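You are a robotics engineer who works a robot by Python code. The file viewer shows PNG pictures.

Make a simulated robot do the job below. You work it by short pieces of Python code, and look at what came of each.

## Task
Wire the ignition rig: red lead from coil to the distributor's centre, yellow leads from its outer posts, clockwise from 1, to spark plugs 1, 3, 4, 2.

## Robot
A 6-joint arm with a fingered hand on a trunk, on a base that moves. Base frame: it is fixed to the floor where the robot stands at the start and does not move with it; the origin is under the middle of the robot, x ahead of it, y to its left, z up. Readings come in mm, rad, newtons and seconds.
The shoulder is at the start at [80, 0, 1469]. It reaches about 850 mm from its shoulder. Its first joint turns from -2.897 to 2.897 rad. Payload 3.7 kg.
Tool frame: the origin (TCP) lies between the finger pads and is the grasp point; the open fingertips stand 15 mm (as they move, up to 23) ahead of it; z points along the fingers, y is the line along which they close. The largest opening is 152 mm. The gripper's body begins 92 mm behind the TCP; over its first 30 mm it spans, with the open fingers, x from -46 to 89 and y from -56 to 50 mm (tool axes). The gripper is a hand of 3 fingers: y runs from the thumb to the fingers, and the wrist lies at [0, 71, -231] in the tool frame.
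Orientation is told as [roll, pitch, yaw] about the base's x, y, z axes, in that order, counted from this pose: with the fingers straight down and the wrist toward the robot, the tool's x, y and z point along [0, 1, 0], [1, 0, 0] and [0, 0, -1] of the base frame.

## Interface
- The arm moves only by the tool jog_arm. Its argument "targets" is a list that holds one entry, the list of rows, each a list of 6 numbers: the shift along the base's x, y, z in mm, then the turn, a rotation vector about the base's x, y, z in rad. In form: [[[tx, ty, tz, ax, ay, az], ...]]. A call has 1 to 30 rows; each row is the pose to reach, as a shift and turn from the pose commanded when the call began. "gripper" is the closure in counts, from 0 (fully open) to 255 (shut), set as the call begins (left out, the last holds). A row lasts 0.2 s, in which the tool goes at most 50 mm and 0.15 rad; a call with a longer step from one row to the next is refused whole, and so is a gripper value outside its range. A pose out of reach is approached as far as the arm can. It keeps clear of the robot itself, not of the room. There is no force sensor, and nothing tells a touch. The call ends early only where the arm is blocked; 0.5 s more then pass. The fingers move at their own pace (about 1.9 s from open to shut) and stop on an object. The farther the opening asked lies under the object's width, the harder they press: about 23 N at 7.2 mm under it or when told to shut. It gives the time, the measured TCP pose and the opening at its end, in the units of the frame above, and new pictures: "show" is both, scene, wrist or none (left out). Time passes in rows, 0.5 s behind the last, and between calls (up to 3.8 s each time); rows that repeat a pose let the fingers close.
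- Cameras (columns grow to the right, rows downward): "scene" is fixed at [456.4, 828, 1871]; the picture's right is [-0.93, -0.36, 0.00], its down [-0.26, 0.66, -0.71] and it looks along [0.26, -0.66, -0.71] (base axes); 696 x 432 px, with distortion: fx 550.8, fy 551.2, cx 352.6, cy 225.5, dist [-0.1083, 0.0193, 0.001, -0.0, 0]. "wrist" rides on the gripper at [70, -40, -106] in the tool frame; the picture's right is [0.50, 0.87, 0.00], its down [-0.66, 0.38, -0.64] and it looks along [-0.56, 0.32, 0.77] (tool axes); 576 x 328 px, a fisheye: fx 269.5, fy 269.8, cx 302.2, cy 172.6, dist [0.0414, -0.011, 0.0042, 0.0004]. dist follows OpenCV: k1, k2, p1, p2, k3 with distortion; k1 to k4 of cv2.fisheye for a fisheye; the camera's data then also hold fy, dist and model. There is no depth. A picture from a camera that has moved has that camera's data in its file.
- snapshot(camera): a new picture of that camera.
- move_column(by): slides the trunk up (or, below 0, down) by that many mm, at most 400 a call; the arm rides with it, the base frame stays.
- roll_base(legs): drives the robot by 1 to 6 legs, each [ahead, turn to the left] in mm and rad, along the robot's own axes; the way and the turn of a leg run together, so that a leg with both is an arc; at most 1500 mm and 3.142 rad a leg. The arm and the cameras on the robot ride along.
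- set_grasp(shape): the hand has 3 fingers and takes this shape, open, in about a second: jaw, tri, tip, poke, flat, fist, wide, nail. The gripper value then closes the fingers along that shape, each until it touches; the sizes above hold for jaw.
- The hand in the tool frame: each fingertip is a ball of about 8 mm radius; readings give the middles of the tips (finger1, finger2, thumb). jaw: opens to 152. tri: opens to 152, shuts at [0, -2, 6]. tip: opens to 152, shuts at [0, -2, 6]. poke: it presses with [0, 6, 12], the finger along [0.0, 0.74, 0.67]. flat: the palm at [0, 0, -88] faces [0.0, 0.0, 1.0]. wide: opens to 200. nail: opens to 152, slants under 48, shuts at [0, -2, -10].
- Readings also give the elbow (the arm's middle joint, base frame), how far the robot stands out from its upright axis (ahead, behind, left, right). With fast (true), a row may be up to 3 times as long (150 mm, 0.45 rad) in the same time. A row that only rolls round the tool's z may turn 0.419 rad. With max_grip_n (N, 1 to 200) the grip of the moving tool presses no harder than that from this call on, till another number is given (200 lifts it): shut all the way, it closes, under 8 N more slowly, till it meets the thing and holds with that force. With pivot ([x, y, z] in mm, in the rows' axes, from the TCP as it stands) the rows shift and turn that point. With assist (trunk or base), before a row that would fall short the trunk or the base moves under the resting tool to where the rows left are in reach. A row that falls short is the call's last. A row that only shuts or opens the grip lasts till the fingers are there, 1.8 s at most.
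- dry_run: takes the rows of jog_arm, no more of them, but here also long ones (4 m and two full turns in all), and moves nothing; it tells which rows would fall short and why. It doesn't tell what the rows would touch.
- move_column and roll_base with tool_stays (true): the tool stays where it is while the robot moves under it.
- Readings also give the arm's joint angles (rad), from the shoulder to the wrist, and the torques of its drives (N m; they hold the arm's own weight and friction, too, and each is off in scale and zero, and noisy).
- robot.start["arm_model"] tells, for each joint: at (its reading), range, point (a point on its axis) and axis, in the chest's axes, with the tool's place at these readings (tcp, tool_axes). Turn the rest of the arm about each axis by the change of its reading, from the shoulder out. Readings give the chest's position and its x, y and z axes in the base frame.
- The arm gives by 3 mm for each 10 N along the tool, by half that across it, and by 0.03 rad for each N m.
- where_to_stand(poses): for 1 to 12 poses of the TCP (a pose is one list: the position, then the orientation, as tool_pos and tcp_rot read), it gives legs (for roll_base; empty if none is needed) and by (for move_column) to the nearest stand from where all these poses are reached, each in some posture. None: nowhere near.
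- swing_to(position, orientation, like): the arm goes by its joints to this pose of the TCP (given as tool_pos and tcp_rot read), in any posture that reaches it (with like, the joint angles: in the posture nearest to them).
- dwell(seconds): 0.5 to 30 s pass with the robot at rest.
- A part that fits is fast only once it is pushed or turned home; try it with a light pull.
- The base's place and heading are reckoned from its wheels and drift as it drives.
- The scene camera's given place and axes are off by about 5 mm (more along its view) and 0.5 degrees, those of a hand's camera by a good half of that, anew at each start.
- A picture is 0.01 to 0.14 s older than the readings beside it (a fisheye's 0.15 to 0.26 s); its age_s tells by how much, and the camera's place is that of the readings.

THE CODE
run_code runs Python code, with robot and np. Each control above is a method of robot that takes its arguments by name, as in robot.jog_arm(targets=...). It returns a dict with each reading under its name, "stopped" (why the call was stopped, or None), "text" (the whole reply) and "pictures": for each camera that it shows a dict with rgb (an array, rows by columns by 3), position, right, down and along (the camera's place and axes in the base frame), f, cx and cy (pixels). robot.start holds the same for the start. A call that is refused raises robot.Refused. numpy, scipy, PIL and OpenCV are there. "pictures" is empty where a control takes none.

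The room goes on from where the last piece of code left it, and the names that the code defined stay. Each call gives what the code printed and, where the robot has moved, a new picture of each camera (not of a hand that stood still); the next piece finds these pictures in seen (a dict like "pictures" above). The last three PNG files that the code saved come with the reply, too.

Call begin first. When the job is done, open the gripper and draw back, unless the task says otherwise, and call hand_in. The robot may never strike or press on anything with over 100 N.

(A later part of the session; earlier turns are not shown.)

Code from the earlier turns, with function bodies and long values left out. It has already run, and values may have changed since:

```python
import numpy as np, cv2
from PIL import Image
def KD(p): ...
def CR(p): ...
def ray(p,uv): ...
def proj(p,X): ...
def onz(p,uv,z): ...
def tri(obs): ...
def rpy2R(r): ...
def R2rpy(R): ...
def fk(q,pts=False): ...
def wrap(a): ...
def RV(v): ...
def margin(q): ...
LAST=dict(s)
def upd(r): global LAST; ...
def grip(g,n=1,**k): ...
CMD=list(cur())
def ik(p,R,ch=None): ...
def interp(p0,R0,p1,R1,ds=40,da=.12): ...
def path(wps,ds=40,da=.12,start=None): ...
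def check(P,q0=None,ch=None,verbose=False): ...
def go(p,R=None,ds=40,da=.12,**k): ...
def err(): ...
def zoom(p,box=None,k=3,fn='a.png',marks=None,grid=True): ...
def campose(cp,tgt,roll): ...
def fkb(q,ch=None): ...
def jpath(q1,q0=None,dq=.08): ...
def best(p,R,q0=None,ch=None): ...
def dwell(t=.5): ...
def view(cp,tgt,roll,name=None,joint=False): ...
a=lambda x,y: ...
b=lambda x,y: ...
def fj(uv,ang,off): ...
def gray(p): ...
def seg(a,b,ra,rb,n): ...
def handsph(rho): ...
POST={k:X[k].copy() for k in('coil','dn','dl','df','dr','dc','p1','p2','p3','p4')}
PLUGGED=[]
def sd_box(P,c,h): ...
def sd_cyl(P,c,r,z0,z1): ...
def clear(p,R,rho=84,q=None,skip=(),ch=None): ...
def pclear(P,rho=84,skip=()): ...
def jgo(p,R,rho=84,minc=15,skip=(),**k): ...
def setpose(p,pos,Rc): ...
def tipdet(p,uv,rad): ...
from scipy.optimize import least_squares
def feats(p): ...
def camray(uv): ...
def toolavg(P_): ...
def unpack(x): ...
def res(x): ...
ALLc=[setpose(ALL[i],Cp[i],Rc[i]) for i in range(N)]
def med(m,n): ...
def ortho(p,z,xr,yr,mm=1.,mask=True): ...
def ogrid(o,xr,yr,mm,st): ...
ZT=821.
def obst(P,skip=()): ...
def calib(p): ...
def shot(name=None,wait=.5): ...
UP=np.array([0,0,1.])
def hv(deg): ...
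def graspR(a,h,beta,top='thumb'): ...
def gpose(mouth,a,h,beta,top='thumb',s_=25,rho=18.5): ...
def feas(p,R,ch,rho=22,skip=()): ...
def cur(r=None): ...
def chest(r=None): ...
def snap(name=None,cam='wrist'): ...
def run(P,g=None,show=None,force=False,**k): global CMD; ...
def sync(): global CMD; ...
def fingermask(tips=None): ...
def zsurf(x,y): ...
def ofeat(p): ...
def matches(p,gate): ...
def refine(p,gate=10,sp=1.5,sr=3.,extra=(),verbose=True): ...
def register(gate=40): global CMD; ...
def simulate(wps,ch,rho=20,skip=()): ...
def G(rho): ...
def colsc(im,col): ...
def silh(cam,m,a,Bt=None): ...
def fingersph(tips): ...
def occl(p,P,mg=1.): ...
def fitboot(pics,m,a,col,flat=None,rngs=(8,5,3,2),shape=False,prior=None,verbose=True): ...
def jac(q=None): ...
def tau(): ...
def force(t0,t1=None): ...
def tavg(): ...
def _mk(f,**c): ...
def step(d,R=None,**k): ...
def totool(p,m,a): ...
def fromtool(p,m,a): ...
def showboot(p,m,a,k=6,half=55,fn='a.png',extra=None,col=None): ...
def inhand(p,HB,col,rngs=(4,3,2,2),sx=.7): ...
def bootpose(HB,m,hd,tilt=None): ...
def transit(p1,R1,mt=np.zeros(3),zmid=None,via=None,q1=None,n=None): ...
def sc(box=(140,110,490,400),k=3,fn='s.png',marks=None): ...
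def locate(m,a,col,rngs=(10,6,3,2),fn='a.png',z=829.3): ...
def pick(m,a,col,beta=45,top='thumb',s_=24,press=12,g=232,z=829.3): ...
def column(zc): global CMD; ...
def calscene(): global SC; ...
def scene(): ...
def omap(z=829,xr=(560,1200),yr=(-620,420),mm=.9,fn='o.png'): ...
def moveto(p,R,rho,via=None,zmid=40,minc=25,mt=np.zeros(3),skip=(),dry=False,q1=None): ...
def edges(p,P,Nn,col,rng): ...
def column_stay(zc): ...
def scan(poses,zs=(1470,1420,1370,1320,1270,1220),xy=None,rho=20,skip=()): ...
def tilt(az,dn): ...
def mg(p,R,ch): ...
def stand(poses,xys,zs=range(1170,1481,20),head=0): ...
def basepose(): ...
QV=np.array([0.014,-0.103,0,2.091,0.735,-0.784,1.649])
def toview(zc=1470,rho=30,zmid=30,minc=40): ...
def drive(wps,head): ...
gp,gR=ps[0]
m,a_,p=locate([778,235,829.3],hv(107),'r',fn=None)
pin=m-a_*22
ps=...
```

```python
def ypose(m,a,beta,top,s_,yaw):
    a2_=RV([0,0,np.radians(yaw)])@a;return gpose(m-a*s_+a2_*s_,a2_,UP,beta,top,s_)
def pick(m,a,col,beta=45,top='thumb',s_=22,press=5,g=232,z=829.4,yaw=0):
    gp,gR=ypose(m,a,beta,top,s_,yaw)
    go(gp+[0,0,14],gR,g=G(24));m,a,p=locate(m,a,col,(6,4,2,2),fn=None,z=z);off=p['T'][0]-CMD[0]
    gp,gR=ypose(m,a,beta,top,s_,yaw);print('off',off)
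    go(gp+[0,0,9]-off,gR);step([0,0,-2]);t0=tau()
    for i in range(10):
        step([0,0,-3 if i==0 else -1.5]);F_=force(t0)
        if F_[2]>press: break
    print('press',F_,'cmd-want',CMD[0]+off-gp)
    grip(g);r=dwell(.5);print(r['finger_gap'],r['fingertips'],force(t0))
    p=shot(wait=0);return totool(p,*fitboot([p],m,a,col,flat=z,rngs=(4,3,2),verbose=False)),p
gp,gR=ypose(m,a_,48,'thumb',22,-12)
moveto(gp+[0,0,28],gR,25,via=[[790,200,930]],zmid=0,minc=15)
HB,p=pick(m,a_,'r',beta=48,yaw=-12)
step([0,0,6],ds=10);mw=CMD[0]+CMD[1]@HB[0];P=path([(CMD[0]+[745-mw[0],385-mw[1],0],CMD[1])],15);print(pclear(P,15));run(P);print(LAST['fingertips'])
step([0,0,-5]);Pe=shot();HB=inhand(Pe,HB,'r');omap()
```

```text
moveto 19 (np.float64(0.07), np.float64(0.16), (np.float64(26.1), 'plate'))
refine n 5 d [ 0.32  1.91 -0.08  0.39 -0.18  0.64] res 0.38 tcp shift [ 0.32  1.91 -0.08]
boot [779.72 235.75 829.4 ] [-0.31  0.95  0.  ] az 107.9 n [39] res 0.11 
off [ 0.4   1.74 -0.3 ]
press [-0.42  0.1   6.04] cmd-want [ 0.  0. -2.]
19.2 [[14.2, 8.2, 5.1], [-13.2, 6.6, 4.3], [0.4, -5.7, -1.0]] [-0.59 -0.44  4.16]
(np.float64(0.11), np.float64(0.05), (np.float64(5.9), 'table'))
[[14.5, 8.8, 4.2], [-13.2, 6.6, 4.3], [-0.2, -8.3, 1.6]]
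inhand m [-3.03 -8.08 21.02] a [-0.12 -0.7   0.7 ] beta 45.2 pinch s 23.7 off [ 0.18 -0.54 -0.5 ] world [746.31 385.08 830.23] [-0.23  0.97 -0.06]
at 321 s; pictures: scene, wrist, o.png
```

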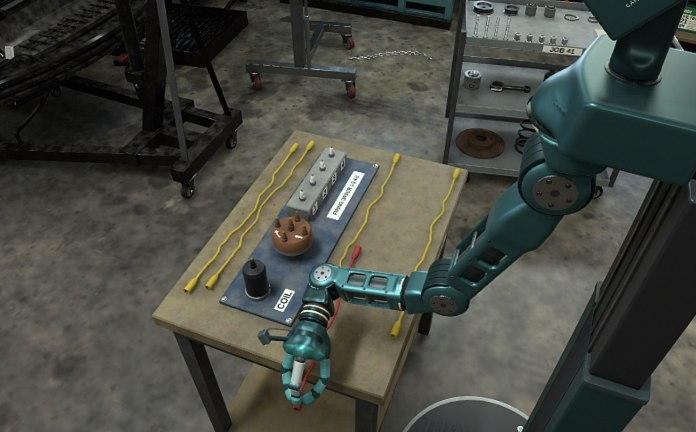

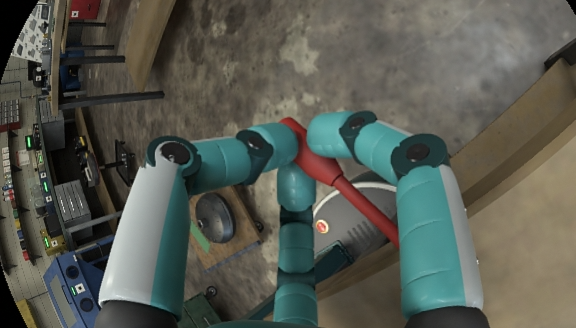

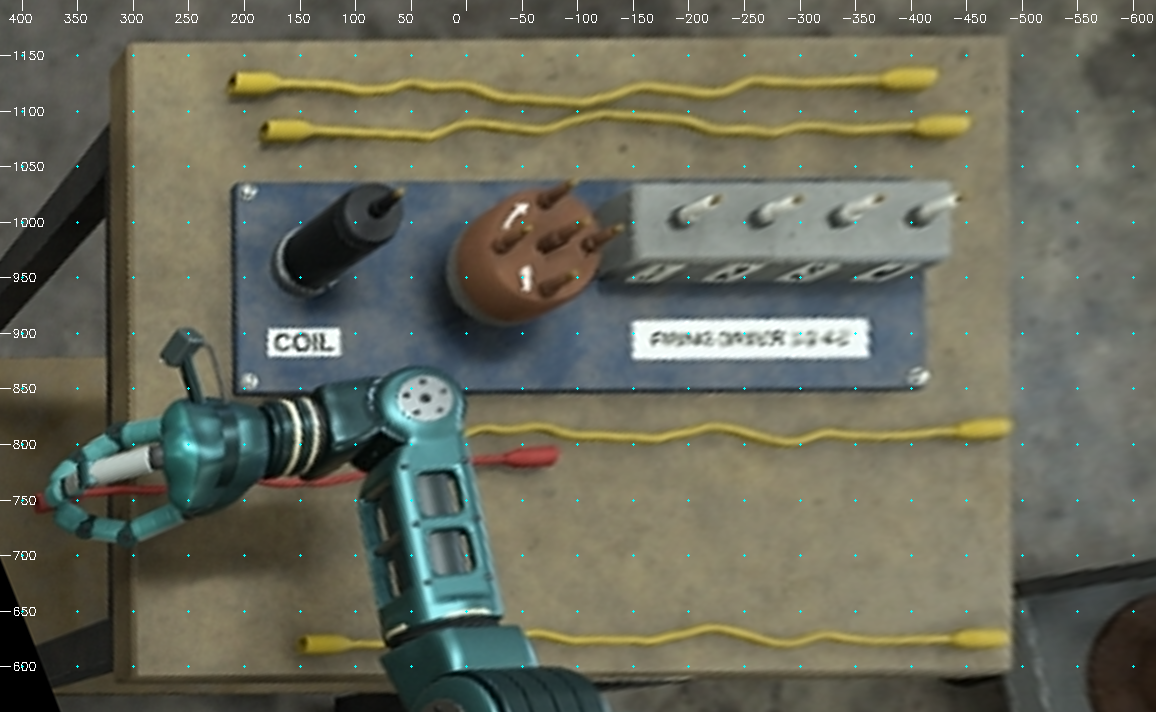

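```python
step([0,0,-5]);grip(G(32));Pf=shot(wait=1);S_=scene()
zoom(Pf,(220,70,420,230),5,'a.png');zoom(S_,(260,350,350,432),9,'b.png')
m,a_=fitboot([Pf,S_],[746,385,822],tilt(103,5)[0],'r',rngs=(10,6,3,2));showboot(Pf,m,a_,fn='c.png',k=4)
```

```text
boot [747.8  373.19 847.33] [-0.19  0.77  0.61] az 103.7 n [6, 44] res 0.9
at 325 s; pictures: scene, wrist, a.png, b.png, c.png
```

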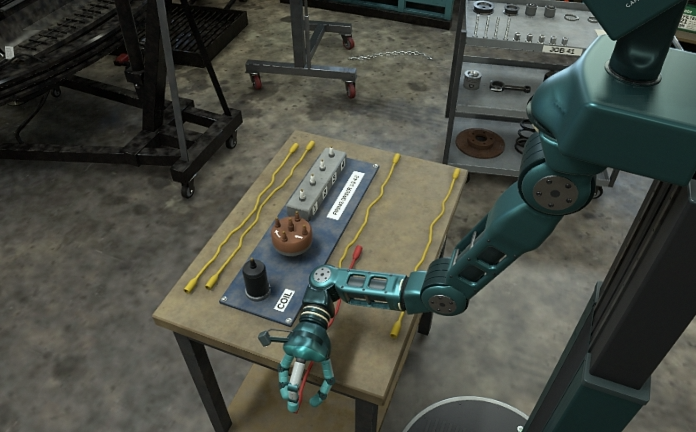

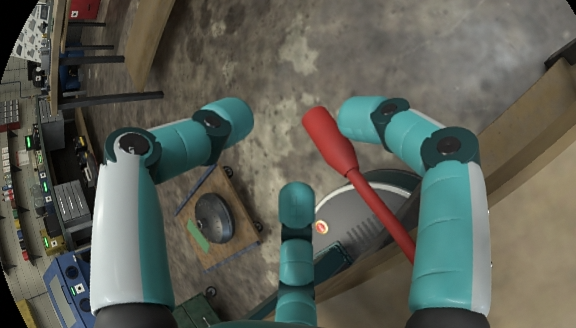

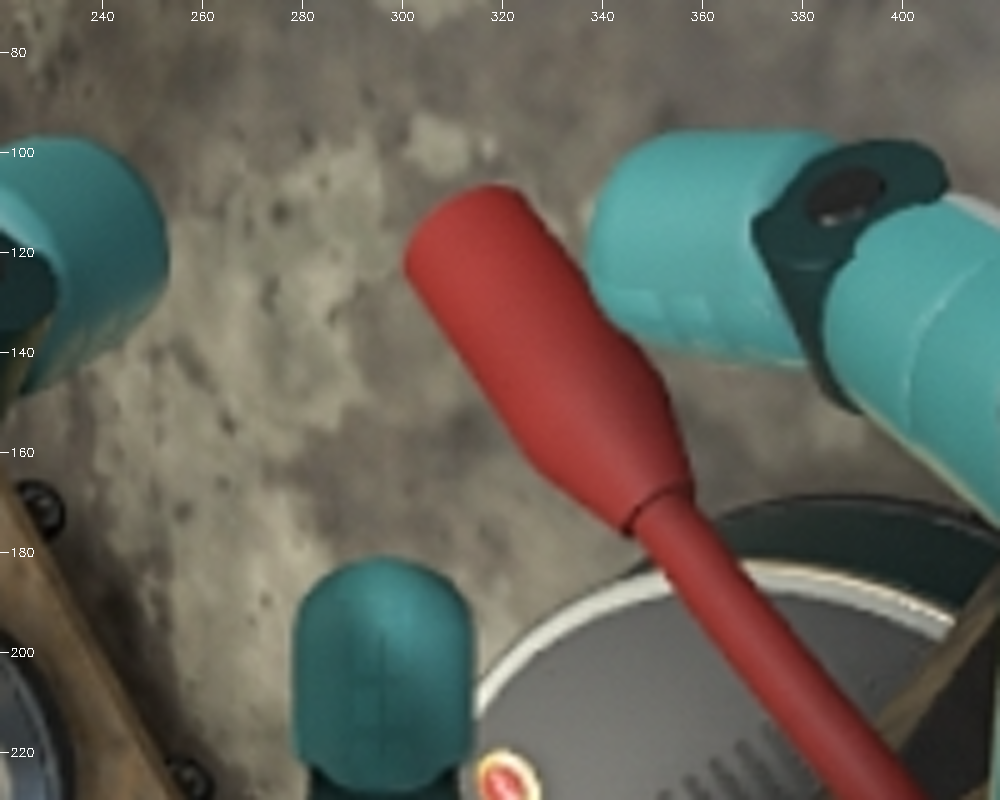

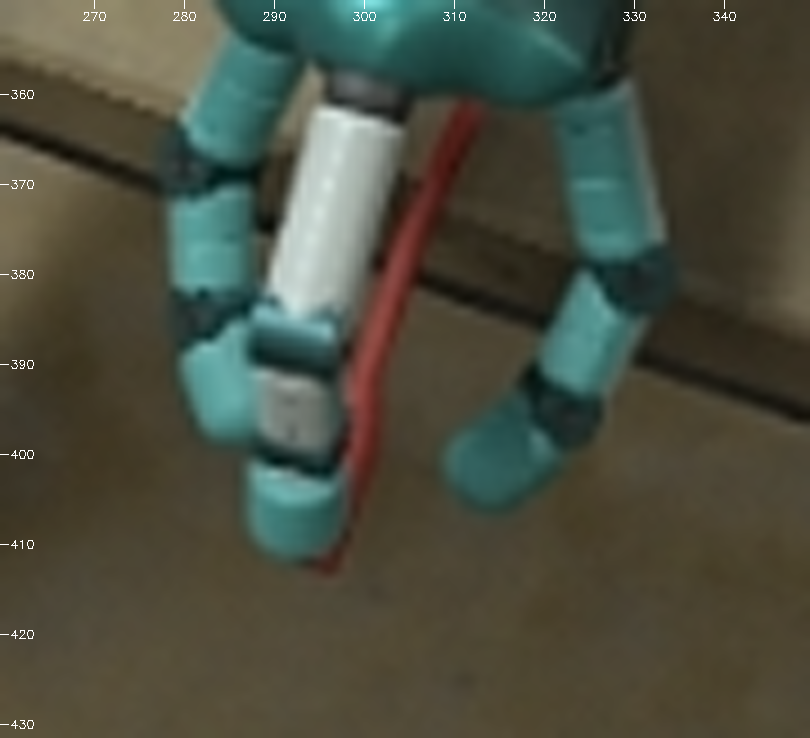

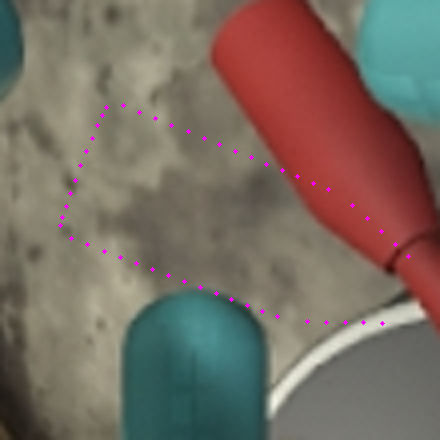

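```python
def seed(p,um,ur,mg_,ag):
    dm,dr_=ray(p,um),ray(p,ur);o=p['position']
    def f(x):
        m=o+dm*x[0];r=o+dr_*x[1];return np.r_[(np.linalg.norm(m-r)-43)*3,(m-mg_)*.3,((m-r)/43-ag)*10]
    d0=np.linalg.norm(np.array(mg_)-o);x=least_squares(f,[d0,d0-20]).x;m=o+dm*x[0];a=m-(o+dr_*x[1]);return m,a/np.linalg.norm(a)
m,a_=seed(Pf,(313,117),(352,171),[750,385,812],tilt(100,12)[0]);m,a_=fitboot([Pf],m,a_,'r',rngs=(6,4,3,2,2))
grip(G(45));step([25,-10,22]);Pg=shot(wait=.8)
m2,a2_=fitboot([Pg],m,a_,'r',rngs=(8,4,3,2,2));m,a_=fitboot([Pf,Pg],m,a_,'r',rngs=(4,3,2,2))
Image.fromarray(np.hstack([showboot(Pf,m,a_,fn=None,k=4),showboot(Pg,m,a_,fn=None,k=4)])).save('a.png')
```

```text
boot [754.94 384.16 804.88] [-0.07  0.96 -0.26] az 94.3 n [42] res 0.11 
boot [754.76 384.79 803.34] [-0.04  0.97 -0.25] az 92.5 n [49] res 0.07 
boot [754.81 384.45 804.11] [-0.06  0.96 -0.26] az 93.7 n [42, 49] res 0.18
at 330 s; pictures: scene, wrist, a.png
```

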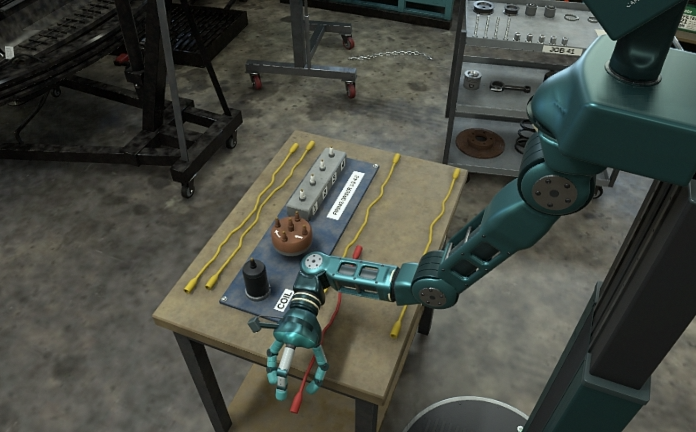

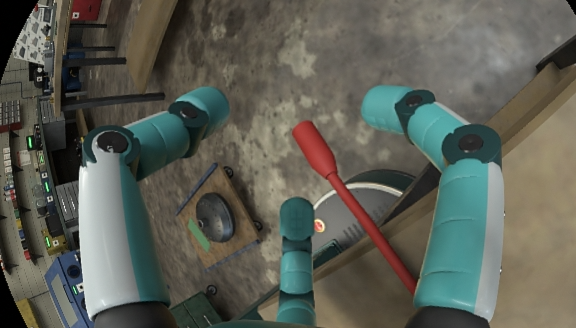

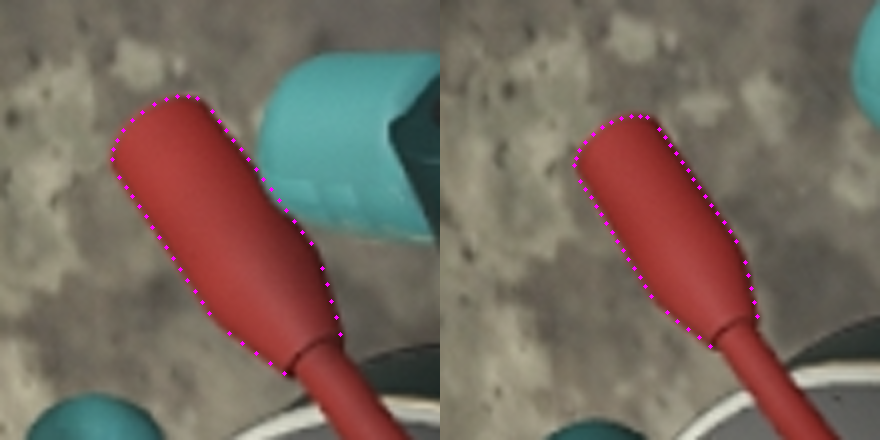

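```python
def obst(P,skip=()):
    o={'table':sd_box(P,[881,-93,ZT-25],[288,396,25]),'plate':sd_box(P,[942,-102,ZT],[95,312,10]),
       'cap':sd_cyl(P,POST['dc'],51,ZT,903.5),'can':sd_cyl(P,POST['coil'],28,ZT,POST['coil'][2]-26),
       'block':sd_box(P,[979,-248,ZT],[30,136,873-ZT])}
    for k,v in POST.items():
        if k in skip: continue
        o[k]=sd_cyl(P,v,8.5 if k in PLUGGED else 6,ZT,v[2]+(45 if k in PLUGGED else 1))
    return {k:v for k,v in o.items() if k not in skip}
def upof(a): h=UP-a*(a@UP);return h/np.linalg.norm(h)
def epose(m,a,beta,top='thumb',s_=19,h=None,rho=16.):
    h=upof(a) if h is None else h;R=graspR(a,h,beta,top);b=np.radians(beta)
    return m-a*s_+h*.25*rho*np.sin(b)**2/np.cos(b)-6*R[:,2],R
gp,gR=epose(m,a_,30);print(gp,best(gp,gR),clear(gp,gR,25),clear(gp,gR,16))
off=Pg['T'][0]-CMD[0]
go(gp+[0,0,22]-off,gR,g=G(26));go(gp-off,gR,ds=12);Ph=shot(wait=.8);m,a_=fitboot([Ph],m,a_,'r',rngs=(6,4,3,2,2));gp,gR=epose(m,a_,30);print('resid',gp-Ph['T'][0])
go(CMD[0]+gp-Ph['T'][0]);t0=tau();grip(236);Pi=shot(wait=1);print(LAST['finger_gap'],LAST['fingertips'],force(t0))
def inhand(p,HB,col,rngs=(4,3,2,2),d0=14.5,sx=.8,verbose=True):
    tp=p['tips'];T=p['T']
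    def dist(m,a): d=tp-m;s_=-d@a;return np.linalg.norm(d+s_[:,None]*a,axis=1),s_
    def prior(m,a):
        d,_=dist(T[1].T@(m-T[0]),T[1].T@a);return np.r_[(d-d.mean())/sx,(d.mean()-d0)/1.5]
    m,a=fitboot([p],*fromtool(p,*HB),col,rngs=rngs,prior=prior,verbose=False);h=totool(p,m,a);d,s_=dist(*h)
    n=edges(p,*silh(p['position'],m,a),col,2)[2].sum()
    if verbose: print('inhand m',h[0],'a',h[1].round(3),'beta',np.degrees(np.arccos(h[1][2])).round(1),'s',s_,'d',d,'n',n,'world',m,a.round(3))
    return h
HB=inhand(Pi,totool(Pi,m,a_),'r');showboot(Pi,*fromtool(Pi,*HB),col='r')
```

```text
[756.26 362.21 814.39] [-0.04  0.32  0.    0.87  1.47 -1.58  1.18] (np.float64(-5.1), 'table') (np.float64(-3.4), 'table')
boot [755.74 384.68 804.03] [-0.03  0.97 -0.25] az 91.7 n [48] res 0.11 
resid [-1.15  1.77  0.19]
17.4 [[11.8, 6.7, 4.2], [-13.1, 7.4, 4.8], [-0.3, -13.3, 5.0]] [ 0.06  0.41 -0.25]
inhand m [-3.78 -1.41 19.52] a [-0.12 -0.19  0.97] beta 13.1 s [18.37 14.89 12.29] d [14.34 12.63 14.61] n 24 world [752.3  376.12 801.21] [-0.17  0.82 -0.55]
at 334 s; pictures: scene, wrist, a.png
```

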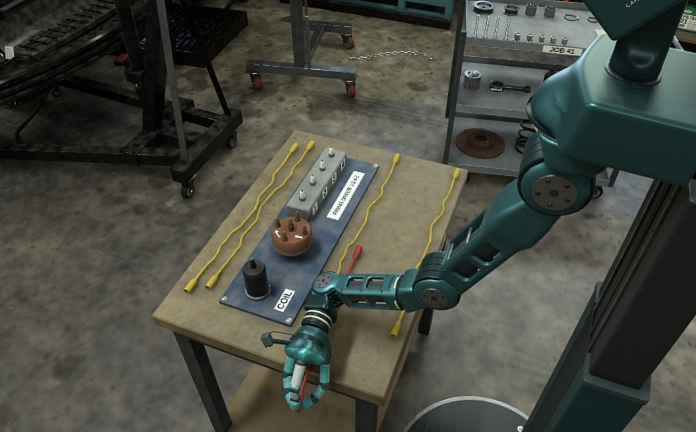

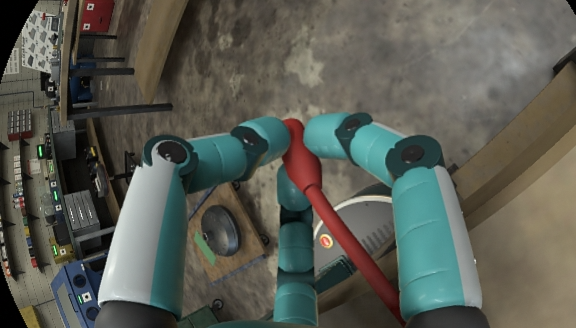

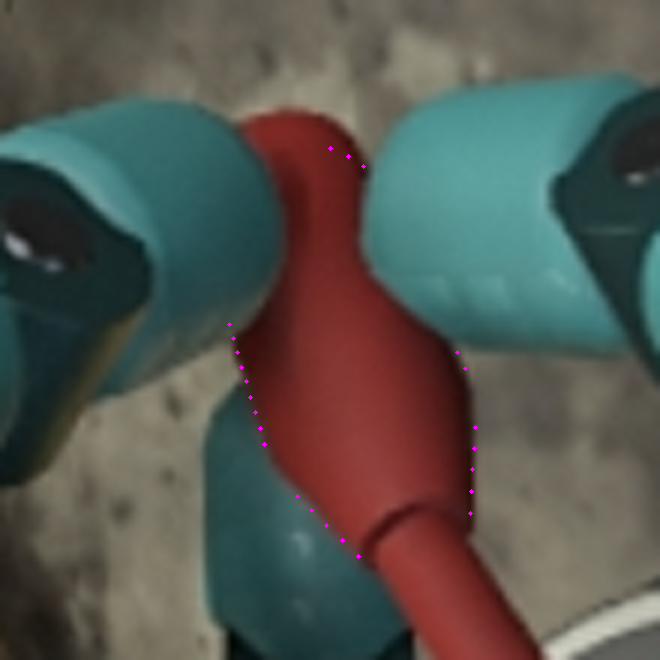

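```python
HB=inhand(Pi,(HB[0]+HB[1]*4,HB[1]),'r',rngs=(6,4,3,2,2))
step([0,0,60],ds=15);Pj=shot();print(LAST['finger_gap'],LAST['fingertips']);HB=inhand(Pj,HB,'r',rngs=(5,3,2,2));showboot(Pj,*fromtool(Pj,*HB),col='r');sc()
```

```text
inhand m [-1.66 -4.82 20.91] a [-0.01 -0.33  0.94] beta 19.2 s [19.63 19.17 12.25] d [14.41 13.13 13.29] n 25 world [754.2  379.64 802.65] [-0.06  0.9  -0.43]
17.3 [[11.8, 7.1, 5.1], [-13.1, 7.4, 4.8], [0.4, -11.7, 4.0]]
inhand m [-1.79 -4.53 21.32] a [-0.   -0.32  0.95] beta 18.6 s [19.12 19.43 14.13] d [14.75 12.86 12.51] n 22 world [752.53 380.78 862.64] [-0.06  0.9  -0.44]
at 337 s; pictures: scene, wrist, a.png, s.png
```

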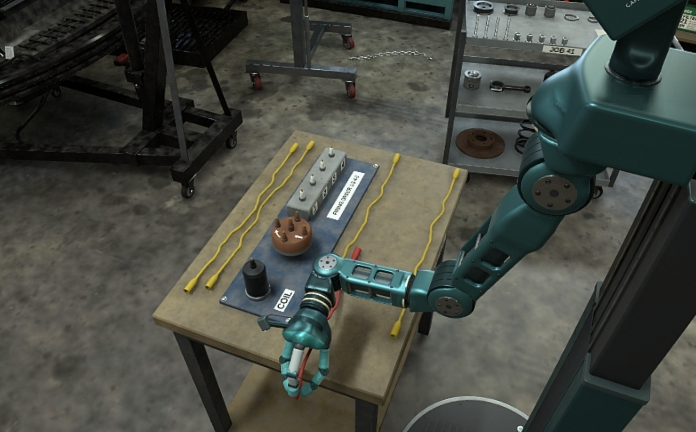

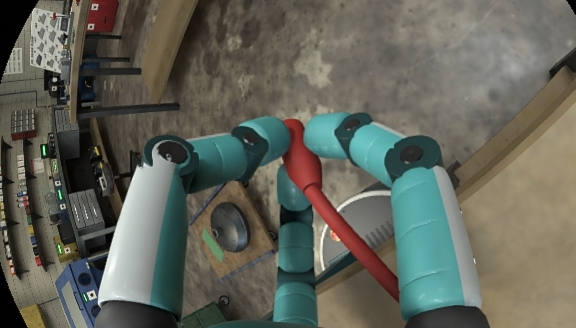

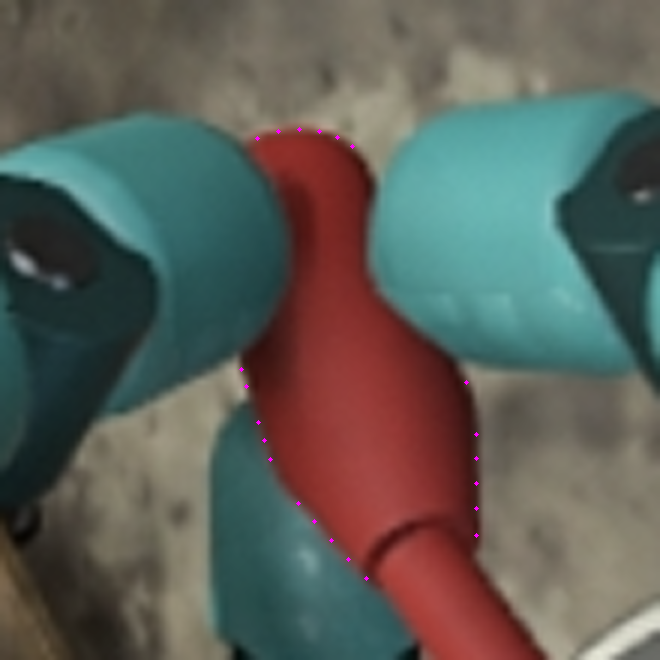

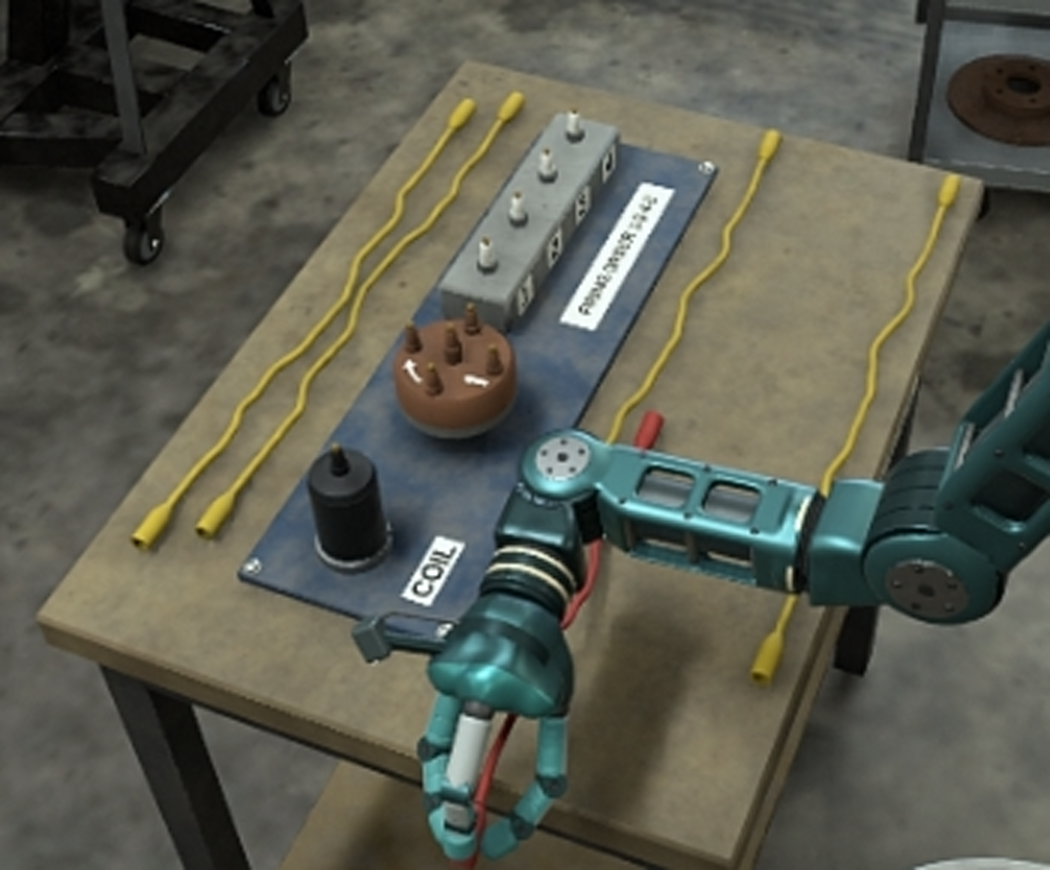

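```python
scan([bootpose(HB,POST['coil']+[0,0,dz],hd) for hd in(95,105,120) for dz in(20,-23)],(1420,1400,1380,1360),rho=14,skip=['coil'])
column(1395)
p2=bootpose(HB,POST['coil']+[0,0,18],105);P=moveto(*p2,14,via=[[850,280,965],[930,190,975]],zmid=0,mt=HB[0],dry=True,skip=['coil'])
print(np.array([np.r_[p+R@HB[0],R@HB[1]] for p,R in P])[::2])
```

```text
1420 ['0.36/0.7/50', '0.24/0.3/6', '0.28/0.7/50', '0.35/0.4/6', '0.17/0.7/50', '0.39/0.5/6']
1400 ['0.28/0.8/50', '0.46/0.6/6', '0.21/0.8/50', '0.38/0.6/6', '0.10/0.8/50', '0.27/0.6/6']
1380 ['0.22/0.8/50', '0.37/0.7/6', '0.14/0.9/50', '0.29/0.7/6', '0.04/0.9/50', '0.19/0.7/6']
1360 ['0.16/0.9/50', '0.29/0.8/6', '0.09/0.9/50', '0.22/0.8/6', '   --   ', '0.11/0.8/6']
moveto 18 (np.float64(0.07), np.float64(0.1), (np.float64(47.5), 'can'))
[[763.97 369.4  895.88  -0.07   0.87  -0.49]
 [786.46 346.05 913.93  -0.09   0.8   -0.59]
 [808.94 322.69 931.98  -0.09   0.72  -0.68]
 [831.43 299.34 950.03  -0.09   0.63  -0.77]
 [854.27 275.24 965.5   -0.09   0.53  -0.84]
 [878.88 247.64 968.53  -0.04   0.44  -0.9 ]
 [903.49 220.01 971.57  -0.03   0.32  -0.95]
 [927.97 192.34 974.72  -0.04   0.18  -0.98]
 [950.37 163.28 969.9   -0.02   0.06  -1.  ]]
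at 338 s; pictures: scene, wrist
```

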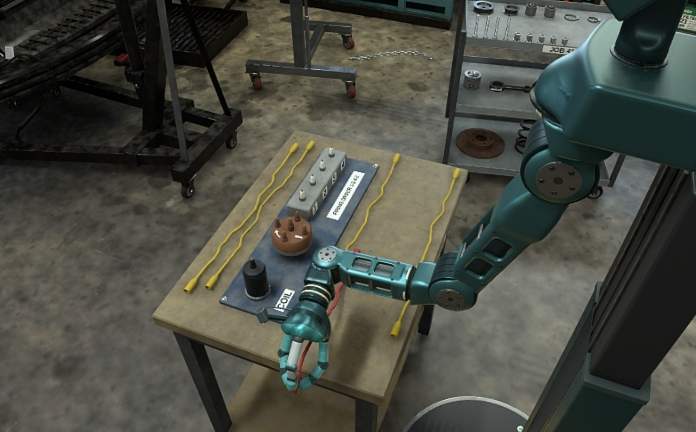

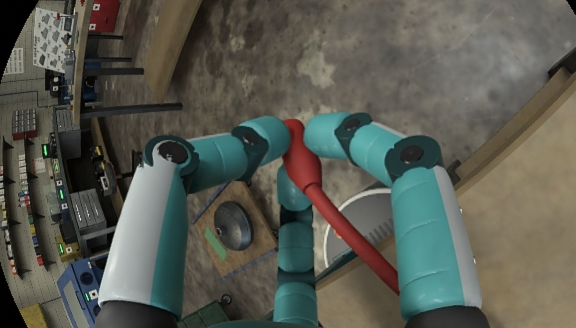

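```python
run(P);Pk=refine(shot(wait=1));print(LAST['finger_gap'],LAST['fingertips']);HB=inhand(Pk,HB,'r',rngs=(6,4,3,2,2));showboot(Pk,*fromtool(Pk,*HB),col='r',extra=[POST['coil'],POST['coil']-[0,0,23]]);sc()
```

```text
refine n 68 d [ 1.31  1.25 -0.16 -1.89  0.26 -0.09] res 0.19 tcp shift [1.28 1.09 0.02]
17.0 [[11.8, 7.1, 5.1], [-13.1, 7.4, 4.8], [-0.3, -12.9, 3.6]]
inhand m [-0.87 -3.28 21.34] a [ 0.02 -0.22  0.97] beta 12.9 s [17.85 18.78 15.14] d [14.6  13.59 13.37] n 21 world [962.54 147.33 966.48] [ 0.05 -0.1  -0.99]
at 344 s; pictures: scene, wrist, a.png, s.png
```

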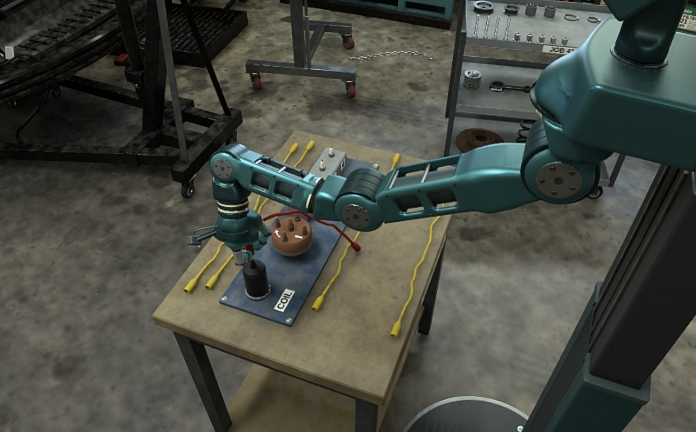

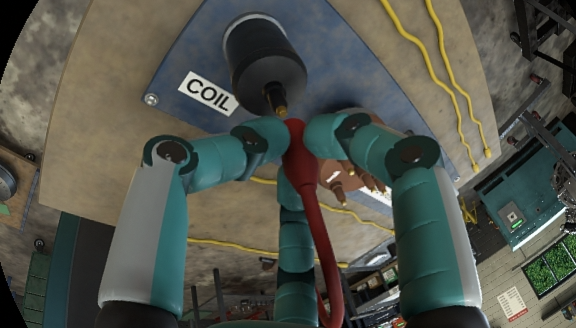

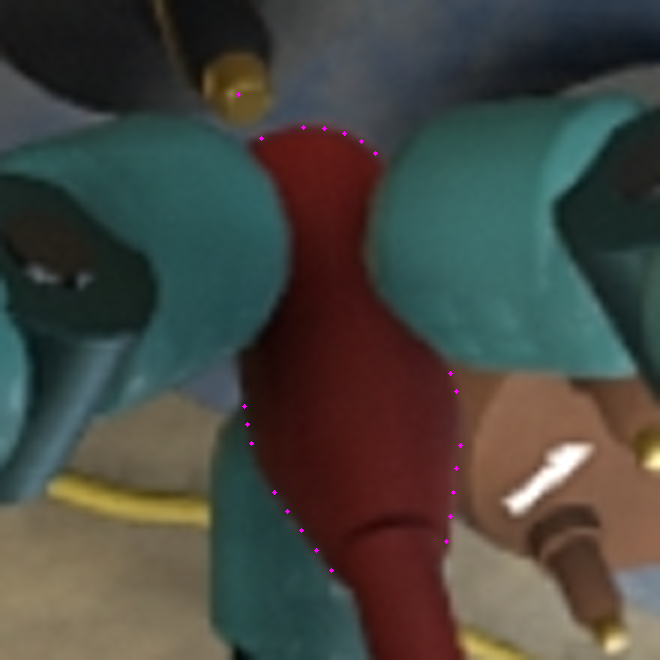

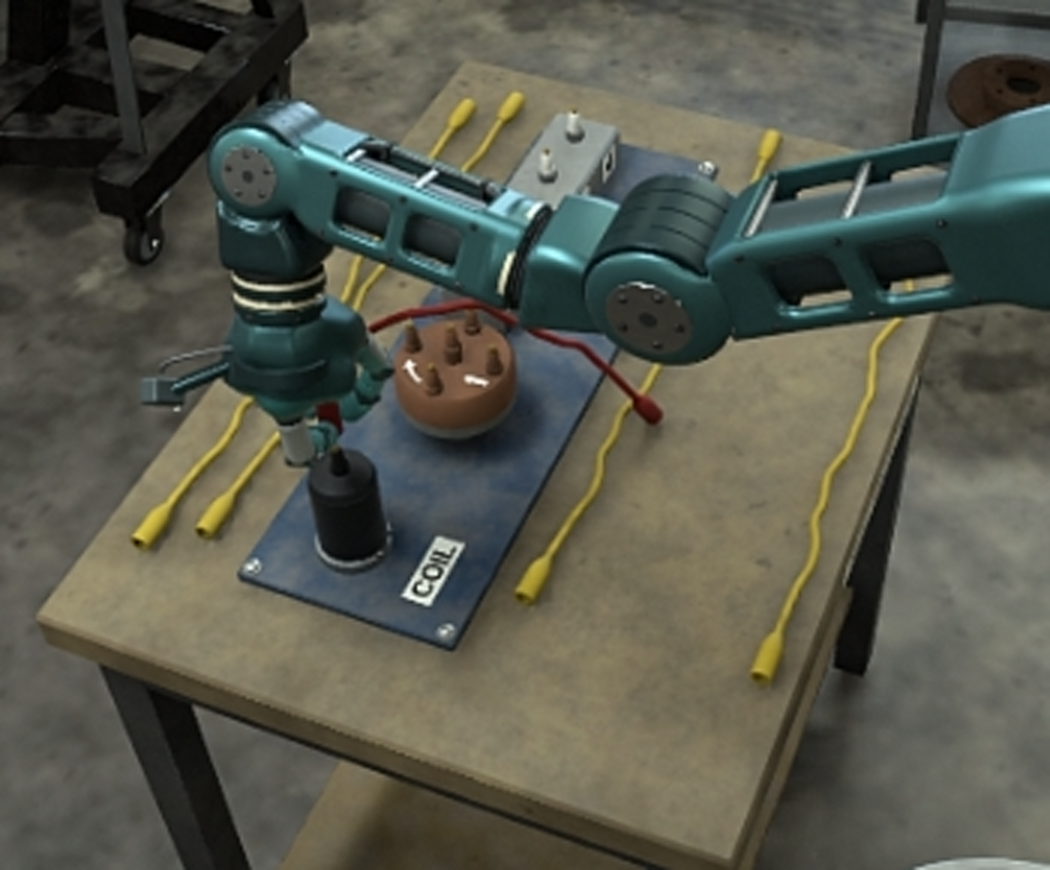

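```python
def align(k,col,dz,hd=None,maxrot=15,fn='a.png',it=1):
    global HB
    for i in range(it):
        p=refine(shot(wait=.7));HB=inhand(p,HB,col,rngs=(5,3,2,2));m,a=fromtool(p,*HB)
        rv=np.cross(a,-UP);an=np.arcsin(np.linalg.norm(rv));rv=rv/np.linalg.norm(rv)*min(an,np.radians(maxrot))
        tgt=POST[k]+[0,0,dz];R1=RV(rv)@CMD[1];p1=CMD[0]+CMD[1]@HB[0]+(tgt-m)-R1@HB[0]
        print(' mouth err',m-POST[k],'tilt',np.degrees(an).round(1));go(p1,R1,ds=10,da=.06)
    p=refine(shot(wait=.7));HB=inhand(p,HB,col,rngs=(4,3,2,2));m,a=fromtool(p,*HB);print(' mouth err',m-POST[k],'tilt',np.degrees(np.arccos(-a[2])).round(1),'q',np.array(LAST['joint angles']))
    if fn: showboot(p,m,a,col=col,k=5,extra=[POST[k],POST[k]-[0,0,23]],fn=fn)
    return p,m,a
p,m,a_=align('coil','r',8,it=2)
```

```text
refine n 54 d [ 0.46  1.04 -0.05 -1.19 -1.5   0.68] res 0.16 tcp shift [ 0.65  0.9  -0.02]
inhand m [-0.72 -3.15 21.38] a [ 0.04 -0.22  0.98] beta 12.7 s [18.35 18.91 13.22] d [14.68 13.49 12.74] n 21 world [962.14 147.08 966.45] [ 0.07 -0.1  -0.99]
 mouth err [ 0.67 -1.61 17.32] tilt 6.7
refine n 71 d [ 0.42  0.94 -0.5  -0.58 -1.14 -0.46] res 0.23 tcp shift [ 0.49  0.91 -0.52]
inhand m [-0.91 -3.64 21.94] a [ 0.03 -0.24  0.97] beta 13.9 s [18.94 19.67 14.15] d [14.44 13.32 13.37] n 21 world [961.24 149.64 956.49] [-0.01  0.02 -1.  ]
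 mouth err [-0.24  0.95  7.37] tilt 1.3
refine n 62 d [ 0.36  1.   -0.77 -0.44 -0.01 -0.53] res 0.22 tcp shift [ 0.32  0.99 -0.74]
inhand m [-0.82 -3.28 21.81] a [ 0.04 -0.22  0.97] beta 12.9 s [18.62 19.37 14.18] d [14.39 13.38 13.43] n 21 world [961.54 148.81 957.77] [ 0.   -0.01 -1.  ]
 mouth err [0.07 0.12 8.64] tilt 0.7 q [-0.02  1.04  0.    0.54  0.44 -1.74  1.35]
at 348 s; pictures: scene, wrist, a.png
```

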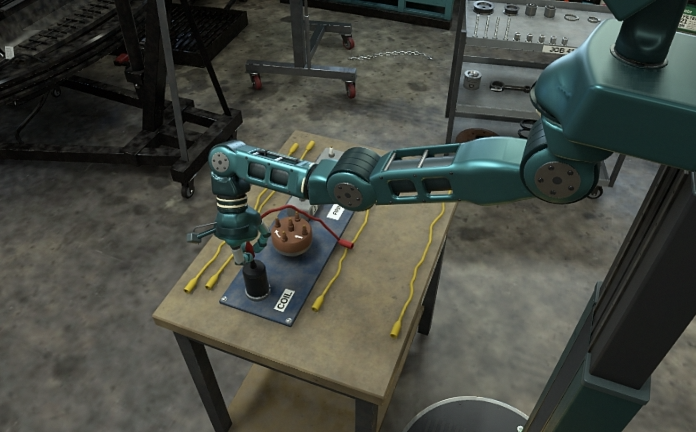

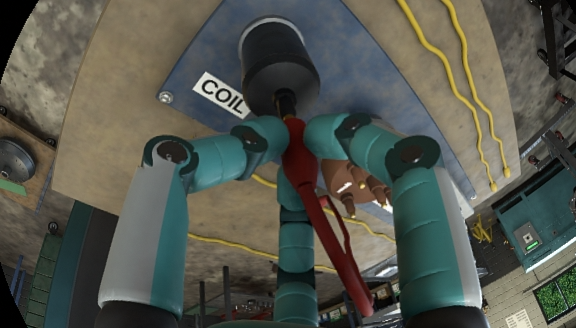

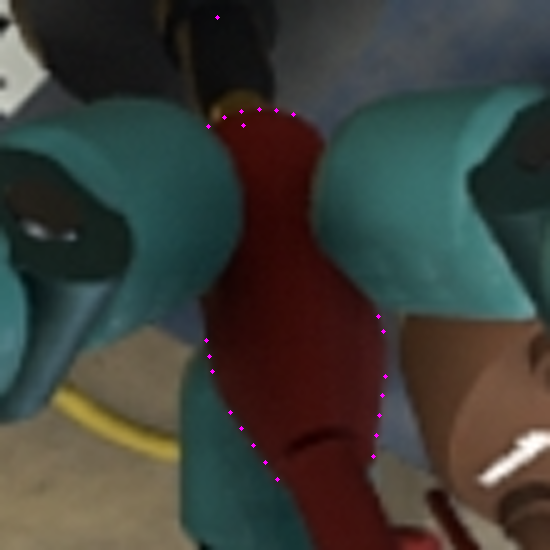

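```python
def insert(m,k,fmax=22,depth=32,st=2.):
    step([0,0,-2]);t0=tau();step([0,0,-2]);t0=(t0+tau())/2;z0=tavg()[2];d0=m[2]-POST[k][2]-4;c=d0
    while c>-depth:
        step([0,0,-st]);c-=st;F_=force(t0);print(f'cmd {c:.1f} act {d0+tavg()[2]-z0:.1f} F',F_,np.array(LAST['fingertips'])[:,2])
        if F_[2]>fmax or np.hypot(*F_[:2])>15: break
    return t0
t0=insert(m,'coil');p=refine(shot());HB=inhand(p,HB,'r');m,a_=fromtool(p,*HB);print(m-POST['coil']);showboot(p,m,a_,col='r',k=5)
```

```text
cmd 2.6 act 3.8 F [ 0.02 -0.13  0.86] [4.3 4.8 5. ]
cmd 0.6 act 1.0 F [ 0.13 -0.07  0.55] [4.3 4.8 5. ]
cmd -1.4 act -0.9 F [-0.04  0.02  0.1 ] [4.3 4.8 5. ]
cmd -3.4 act -3.0 F [-0.35  0.15  0.35] [4.3 4.8 5. ]
cmd -5.4 act -5.4 F [ 0.09 -0.03  0.57] [4.3 4.8 5. ]
cmd -7.4 act -6.1 F [-0.25 -0.32  0.67] [4.3 4.8 5. ]
cmd -9.4 act -7.9 F [-1.55  0.33  1.27] [4.3 4.8 5. ]
cmd -11.4 act -8.3 F [-2.49  0.03  1.96] [4.3 4.8 5. ]
cmd -13.4 act -10.2 F [-1.64  0.22  4.16] [4.3 4.8 5. ]
Traceback (most recent call last):
  File "code58", line 5, in insert
    step([0,0,-st]);c-=st;F_=force(t0);print(f'cmd {c:.1f} act {d0+tavg()[2]-z0:.1f} F',F_,np.array(LAST['fingertips'])[:,2])
    ~~~~^^^^^^^^^^^
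  File "code26", line 3, in step
    return go(CMD[0]+np.array(d,float),R,**k)
  File "code5", line 43, in go
    def go(p,R=None,ds=40,da=.12,**k): return run(path([(p,R)],ds,da),**k)
                                              ~~~^^^^^^^^^^^^^^^^^^^^^^^^^
  File "code20", line 16, in run
    if (mm<0.0 or jump>0.7) and not force: raise Exception(f'path bad margin {mm} jump {jump}')
                                           ^^^^^^^^^^^^^^^^^^^^^^^^^^^^^^^^^^^^^^^^^^^^^^^^^^^^
Exception: path bad margin -9 jump 9
at 358 s; pictures: scene, wrist
```

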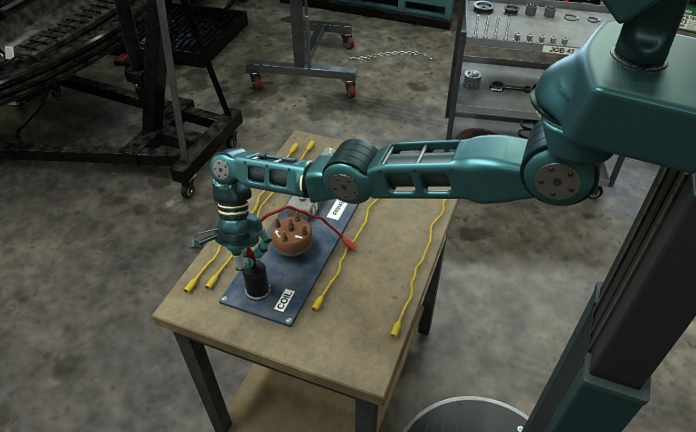

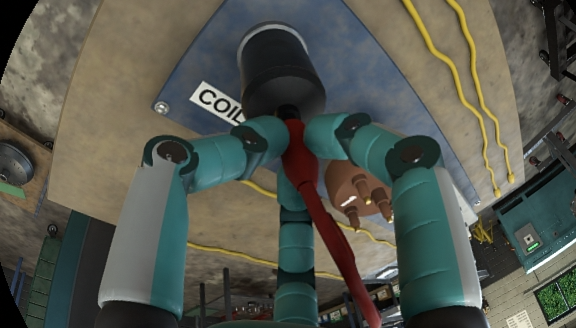

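```python
import traceback
p=refine(shot());HB=inhand(p,HB,'r');m,a_=fromtool(p,*HB);print(m-POST['coil'],LAST['joint angles'],chest()[0])
t0=tau();z0=tavg()[2];d0=m[2]-POST['coil'][2];c=d0
for i in range(10):
    upd(robot.move_column(by=-2.));CMD[0]=CMD[0]+[0,0,-2];c-=2;dwell(.5);F_=force(t0);print(f'cmd {c:.1f} act {d0+tavg()[2]-z0:.1f} F',F_,np.array(LAST['fingertips'])[:,2],chest()[0][2])
    if F_[2]>18: break
p=refine(shot());HB=inhand(p,HB,'r');m,a_=fromtool(p,*HB);print(m-POST['coil']);showboot(p,m,a_,col='r',k=5)
```

```text
refine n 62 d [ 0.05  0.17 -0.19 -0.48 -0.84 -0.  ] res 0.21 tcp shift [ 0.13  0.12 -0.19]
inhand m [-1.72 -3.52 21.67] a [-0.01 -0.23  0.97] beta 13.4 s [19.19 20.24 13.99] d [14.45 13.48 13.36] n 21 world [961.09 148.56 939.64] [-0.04 -0.01 -1.  ]
[-0.38 -0.13 -9.49] [-0.016, 1.101, 0.0, 0.354, 0.436, -1.618, 1.29] [ 317.59  145.09 1390.4 ]
cmd -11.5 act -12.1 F [-0.36 -0.42  0.04] [4.3 3.6 5. ] 1388.8999999999999
cmd -13.5 act -13.7 F [-1.16 -0.81  0.39] [4.3 3.6 5. ] 1386.9999999999998
cmd -15.5 act -14.4 F [-1.98 -1.19  3.83] [4.3 3.6 5. ] 1386.1999999999998
cmd -17.5 act -14.9 F [-1.33 -1.19  5.43] [5.3 3.6 4.4] 1384.5999999999997
cmd -19.5 act -16.0 F [-2.42 -1.12  6.6 ] [3.9 3.6 4.5] 1380.5999999999997
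cmd -21.5 act -16.7 F [-3.15 -1.33  9.66] [3.9 3.6 2.8] 1380.2999999999997
cmd -23.5 act -17.7 F [-2.87 -1.13 12.19] [3.9 3.6 2.8] 1378.2999999999997
cmd -25.5 act -18.3 F [-2.86 -0.99 12.58] [3.9 3.5 3.2] 1375.8999999999999
cmd -27.5 act -22.0 F [-2.89 -0.92 10.05] [3.9 4.9 3.2] 1374.1999999999998
cmd -29.5 act -21.9 F [-3.15 -0.95 12.31] [3.9 4.9 3.2] 1372.9999999999998
refine n 52 d [ 0.13  1.03 -1.06 -1.94 -0.46  1.09] res 0.27 tcp shift [ 0.26  0.79 -0.93]
inhand m [-1.92 -2.69 19.41] a [ 0.03 -0.25  0.97] beta 14.6 s [16.85 17.13 13.28] d [14.12 13.87 13.33] n 20 world [961.14 148.63 928.67] [-0.    0.01 -1.  ]
[ -0.33  -0.06 -20.46]
at 373 s; pictures: scene, wrist, a.png
```

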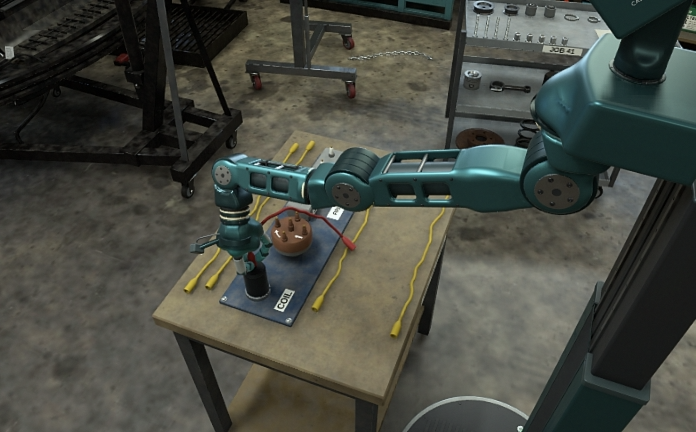

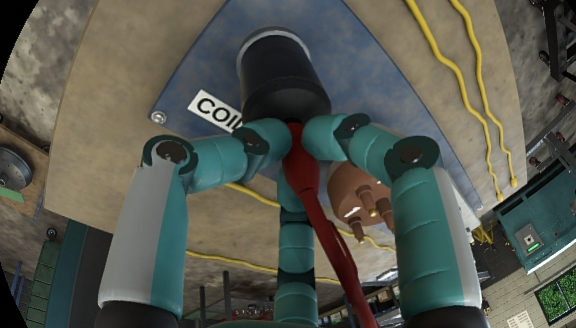

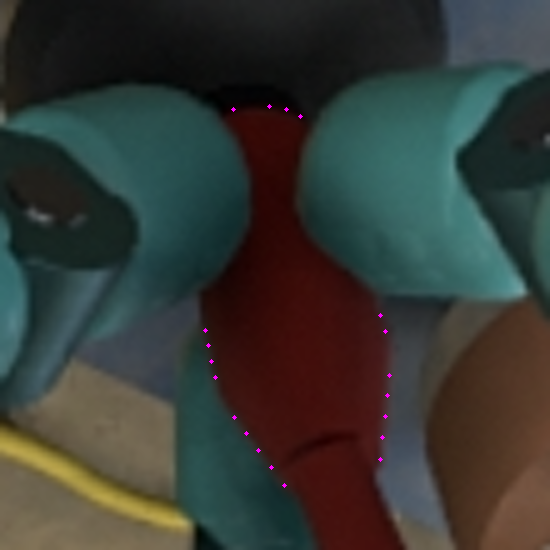

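```python
def colstep(dz):
    upd(robot.move_column(by=float(dz)));CMD[0]=CMD[0]+[0,0,dz];dwell(.5)
for i in range(3):
    colstep(-2);c-=2;F_=force(t0);print(f'cmd {c:.1f} act {d0+tavg()[2]-z0:.1f} F',F_)
p=refine(shot());HB=inhand(p,HB,'r');m,a_=fromtool(p,*HB);print(m-POST['coil'])
for dz in(8,5,3,2,2):
    colstep(dz);c+=dz;F_=force(t0);print(f'cmd {c:.1f} act {d0+tavg()[2]-z0:.1f} F',F_)
    if F_[2]<-7: break
p=refine(shot());HB=inhand(p,HB,'r');m,a_=fromtool(p,*HB);print(m-POST['coil']);showboot(p,m,a_,col='r',k=5)
```

```text
cmd -31.5 act -23.7 F [-5.11 -0.96 15.04]
cmd -33.5 act -23.9 F [-4.76  0.36 17.17]
cmd -35.5 act -26.9 F [-2.85  2.33 15.45]
refine n 54 d [-0.22  1.1  -0.27 -1.52  0.16  0.11] res 0.24 tcp shift [-0.23  0.95 -0.15]
inhand m [-3.22 -0.05 15.69] a [ 0.06 -0.26  0.96] beta 15.7 s [12.08 13.03 10.3 ] d [13.8  13.01 12.93] n 21 world [961.58 148.91 928.71] [ 0.03  0.04 -1.  ]
[  0.11   0.22 -20.42]
cmd -27.5 act -26.7 F [-0.36  2.71  3.61]
cmd -22.5 act -25.1 F [ 1.56  3.1  -3.81]
cmd -19.5 act -25.2 F [ 2.86  3.56 -7.8 ]
refine n 54 d [-0.15  1.03 -0.07 -1.37  0.55  0.48] res 0.23 tcp shift [-0.17  0.88  0.06]
inhand m [-2.67 -0.33 18.33] a [ 0.09 -0.26  0.96] beta 16.0 s [14.4  15.61 12.08] d [13.69 13.26 12.76] n 22 world [961.56 148.57 928.41] [ 0.04  0.05 -1.  ]
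[  0.09  -0.12 -20.72]
at 381 s; pictures: scene, wrist, a.png
```

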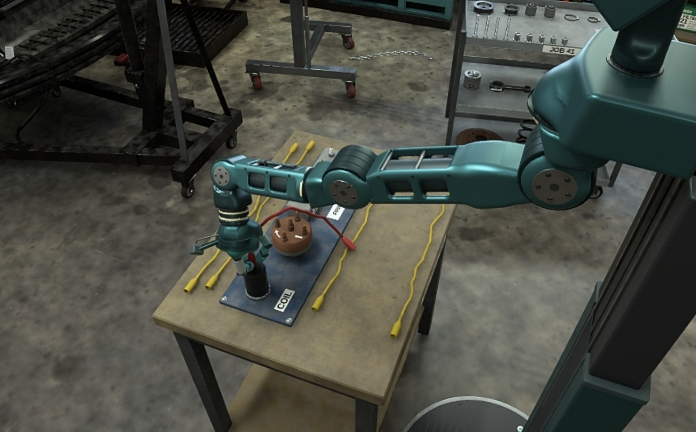

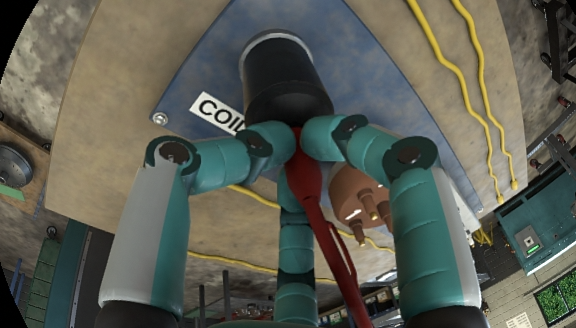

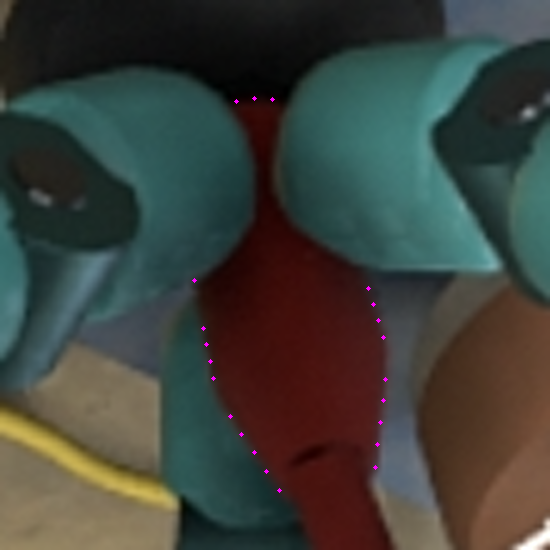

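```python
colstep(-4);grip(G(32));PLUGGED.append('coil')
colstep(25);d=hv(115)*40+[0,0,20];P=path([(CMD[0]+d,None)],15);print(pclear(P,32,skip=['coil']));run(P)
grip(G(60));p=refine(shot(wait=.8));m,a_=fitboot([p],POST['coil']-[0,0,20.5],-UP,'r',rngs=(5,3,2,2));print(m-POST['coil'])
showboot(p,m,a_,k=6,half=45,extra=[POST['coil']-[0,0,26]+28*hv(t) for t in range(0,360,20)]);sc()
# collar heights from the calibration view
q_=ALLc[2];v=q_['position']-POST['dn'];v[2]=0;v/=np.linalg.norm(v)
zoom(q_,(285,120,320,160),14,'b.png',marks=proj(q_,np.array([POST['dn']+7*v-[0,0,z] for z in(18,20,22,24,26)])))
```

```text
(np.float64(0.18), np.float64(0.24), (np.float64(34.7), 'can'))
refine n 43 d [ 0.16  1.17  0.1  -1.33  0.48 -1.63] res 0.23 tcp shift [-0.01  1.13  0.23]
boot [961.41 148.86 928.5 ] [ 0.01  0.04 -1.  ] az 79.5 n [49] res 0.08 
[ -0.06   0.17 -20.63]
at 388 s; pictures: scene, wrist, a.png, s.png, b.png
```

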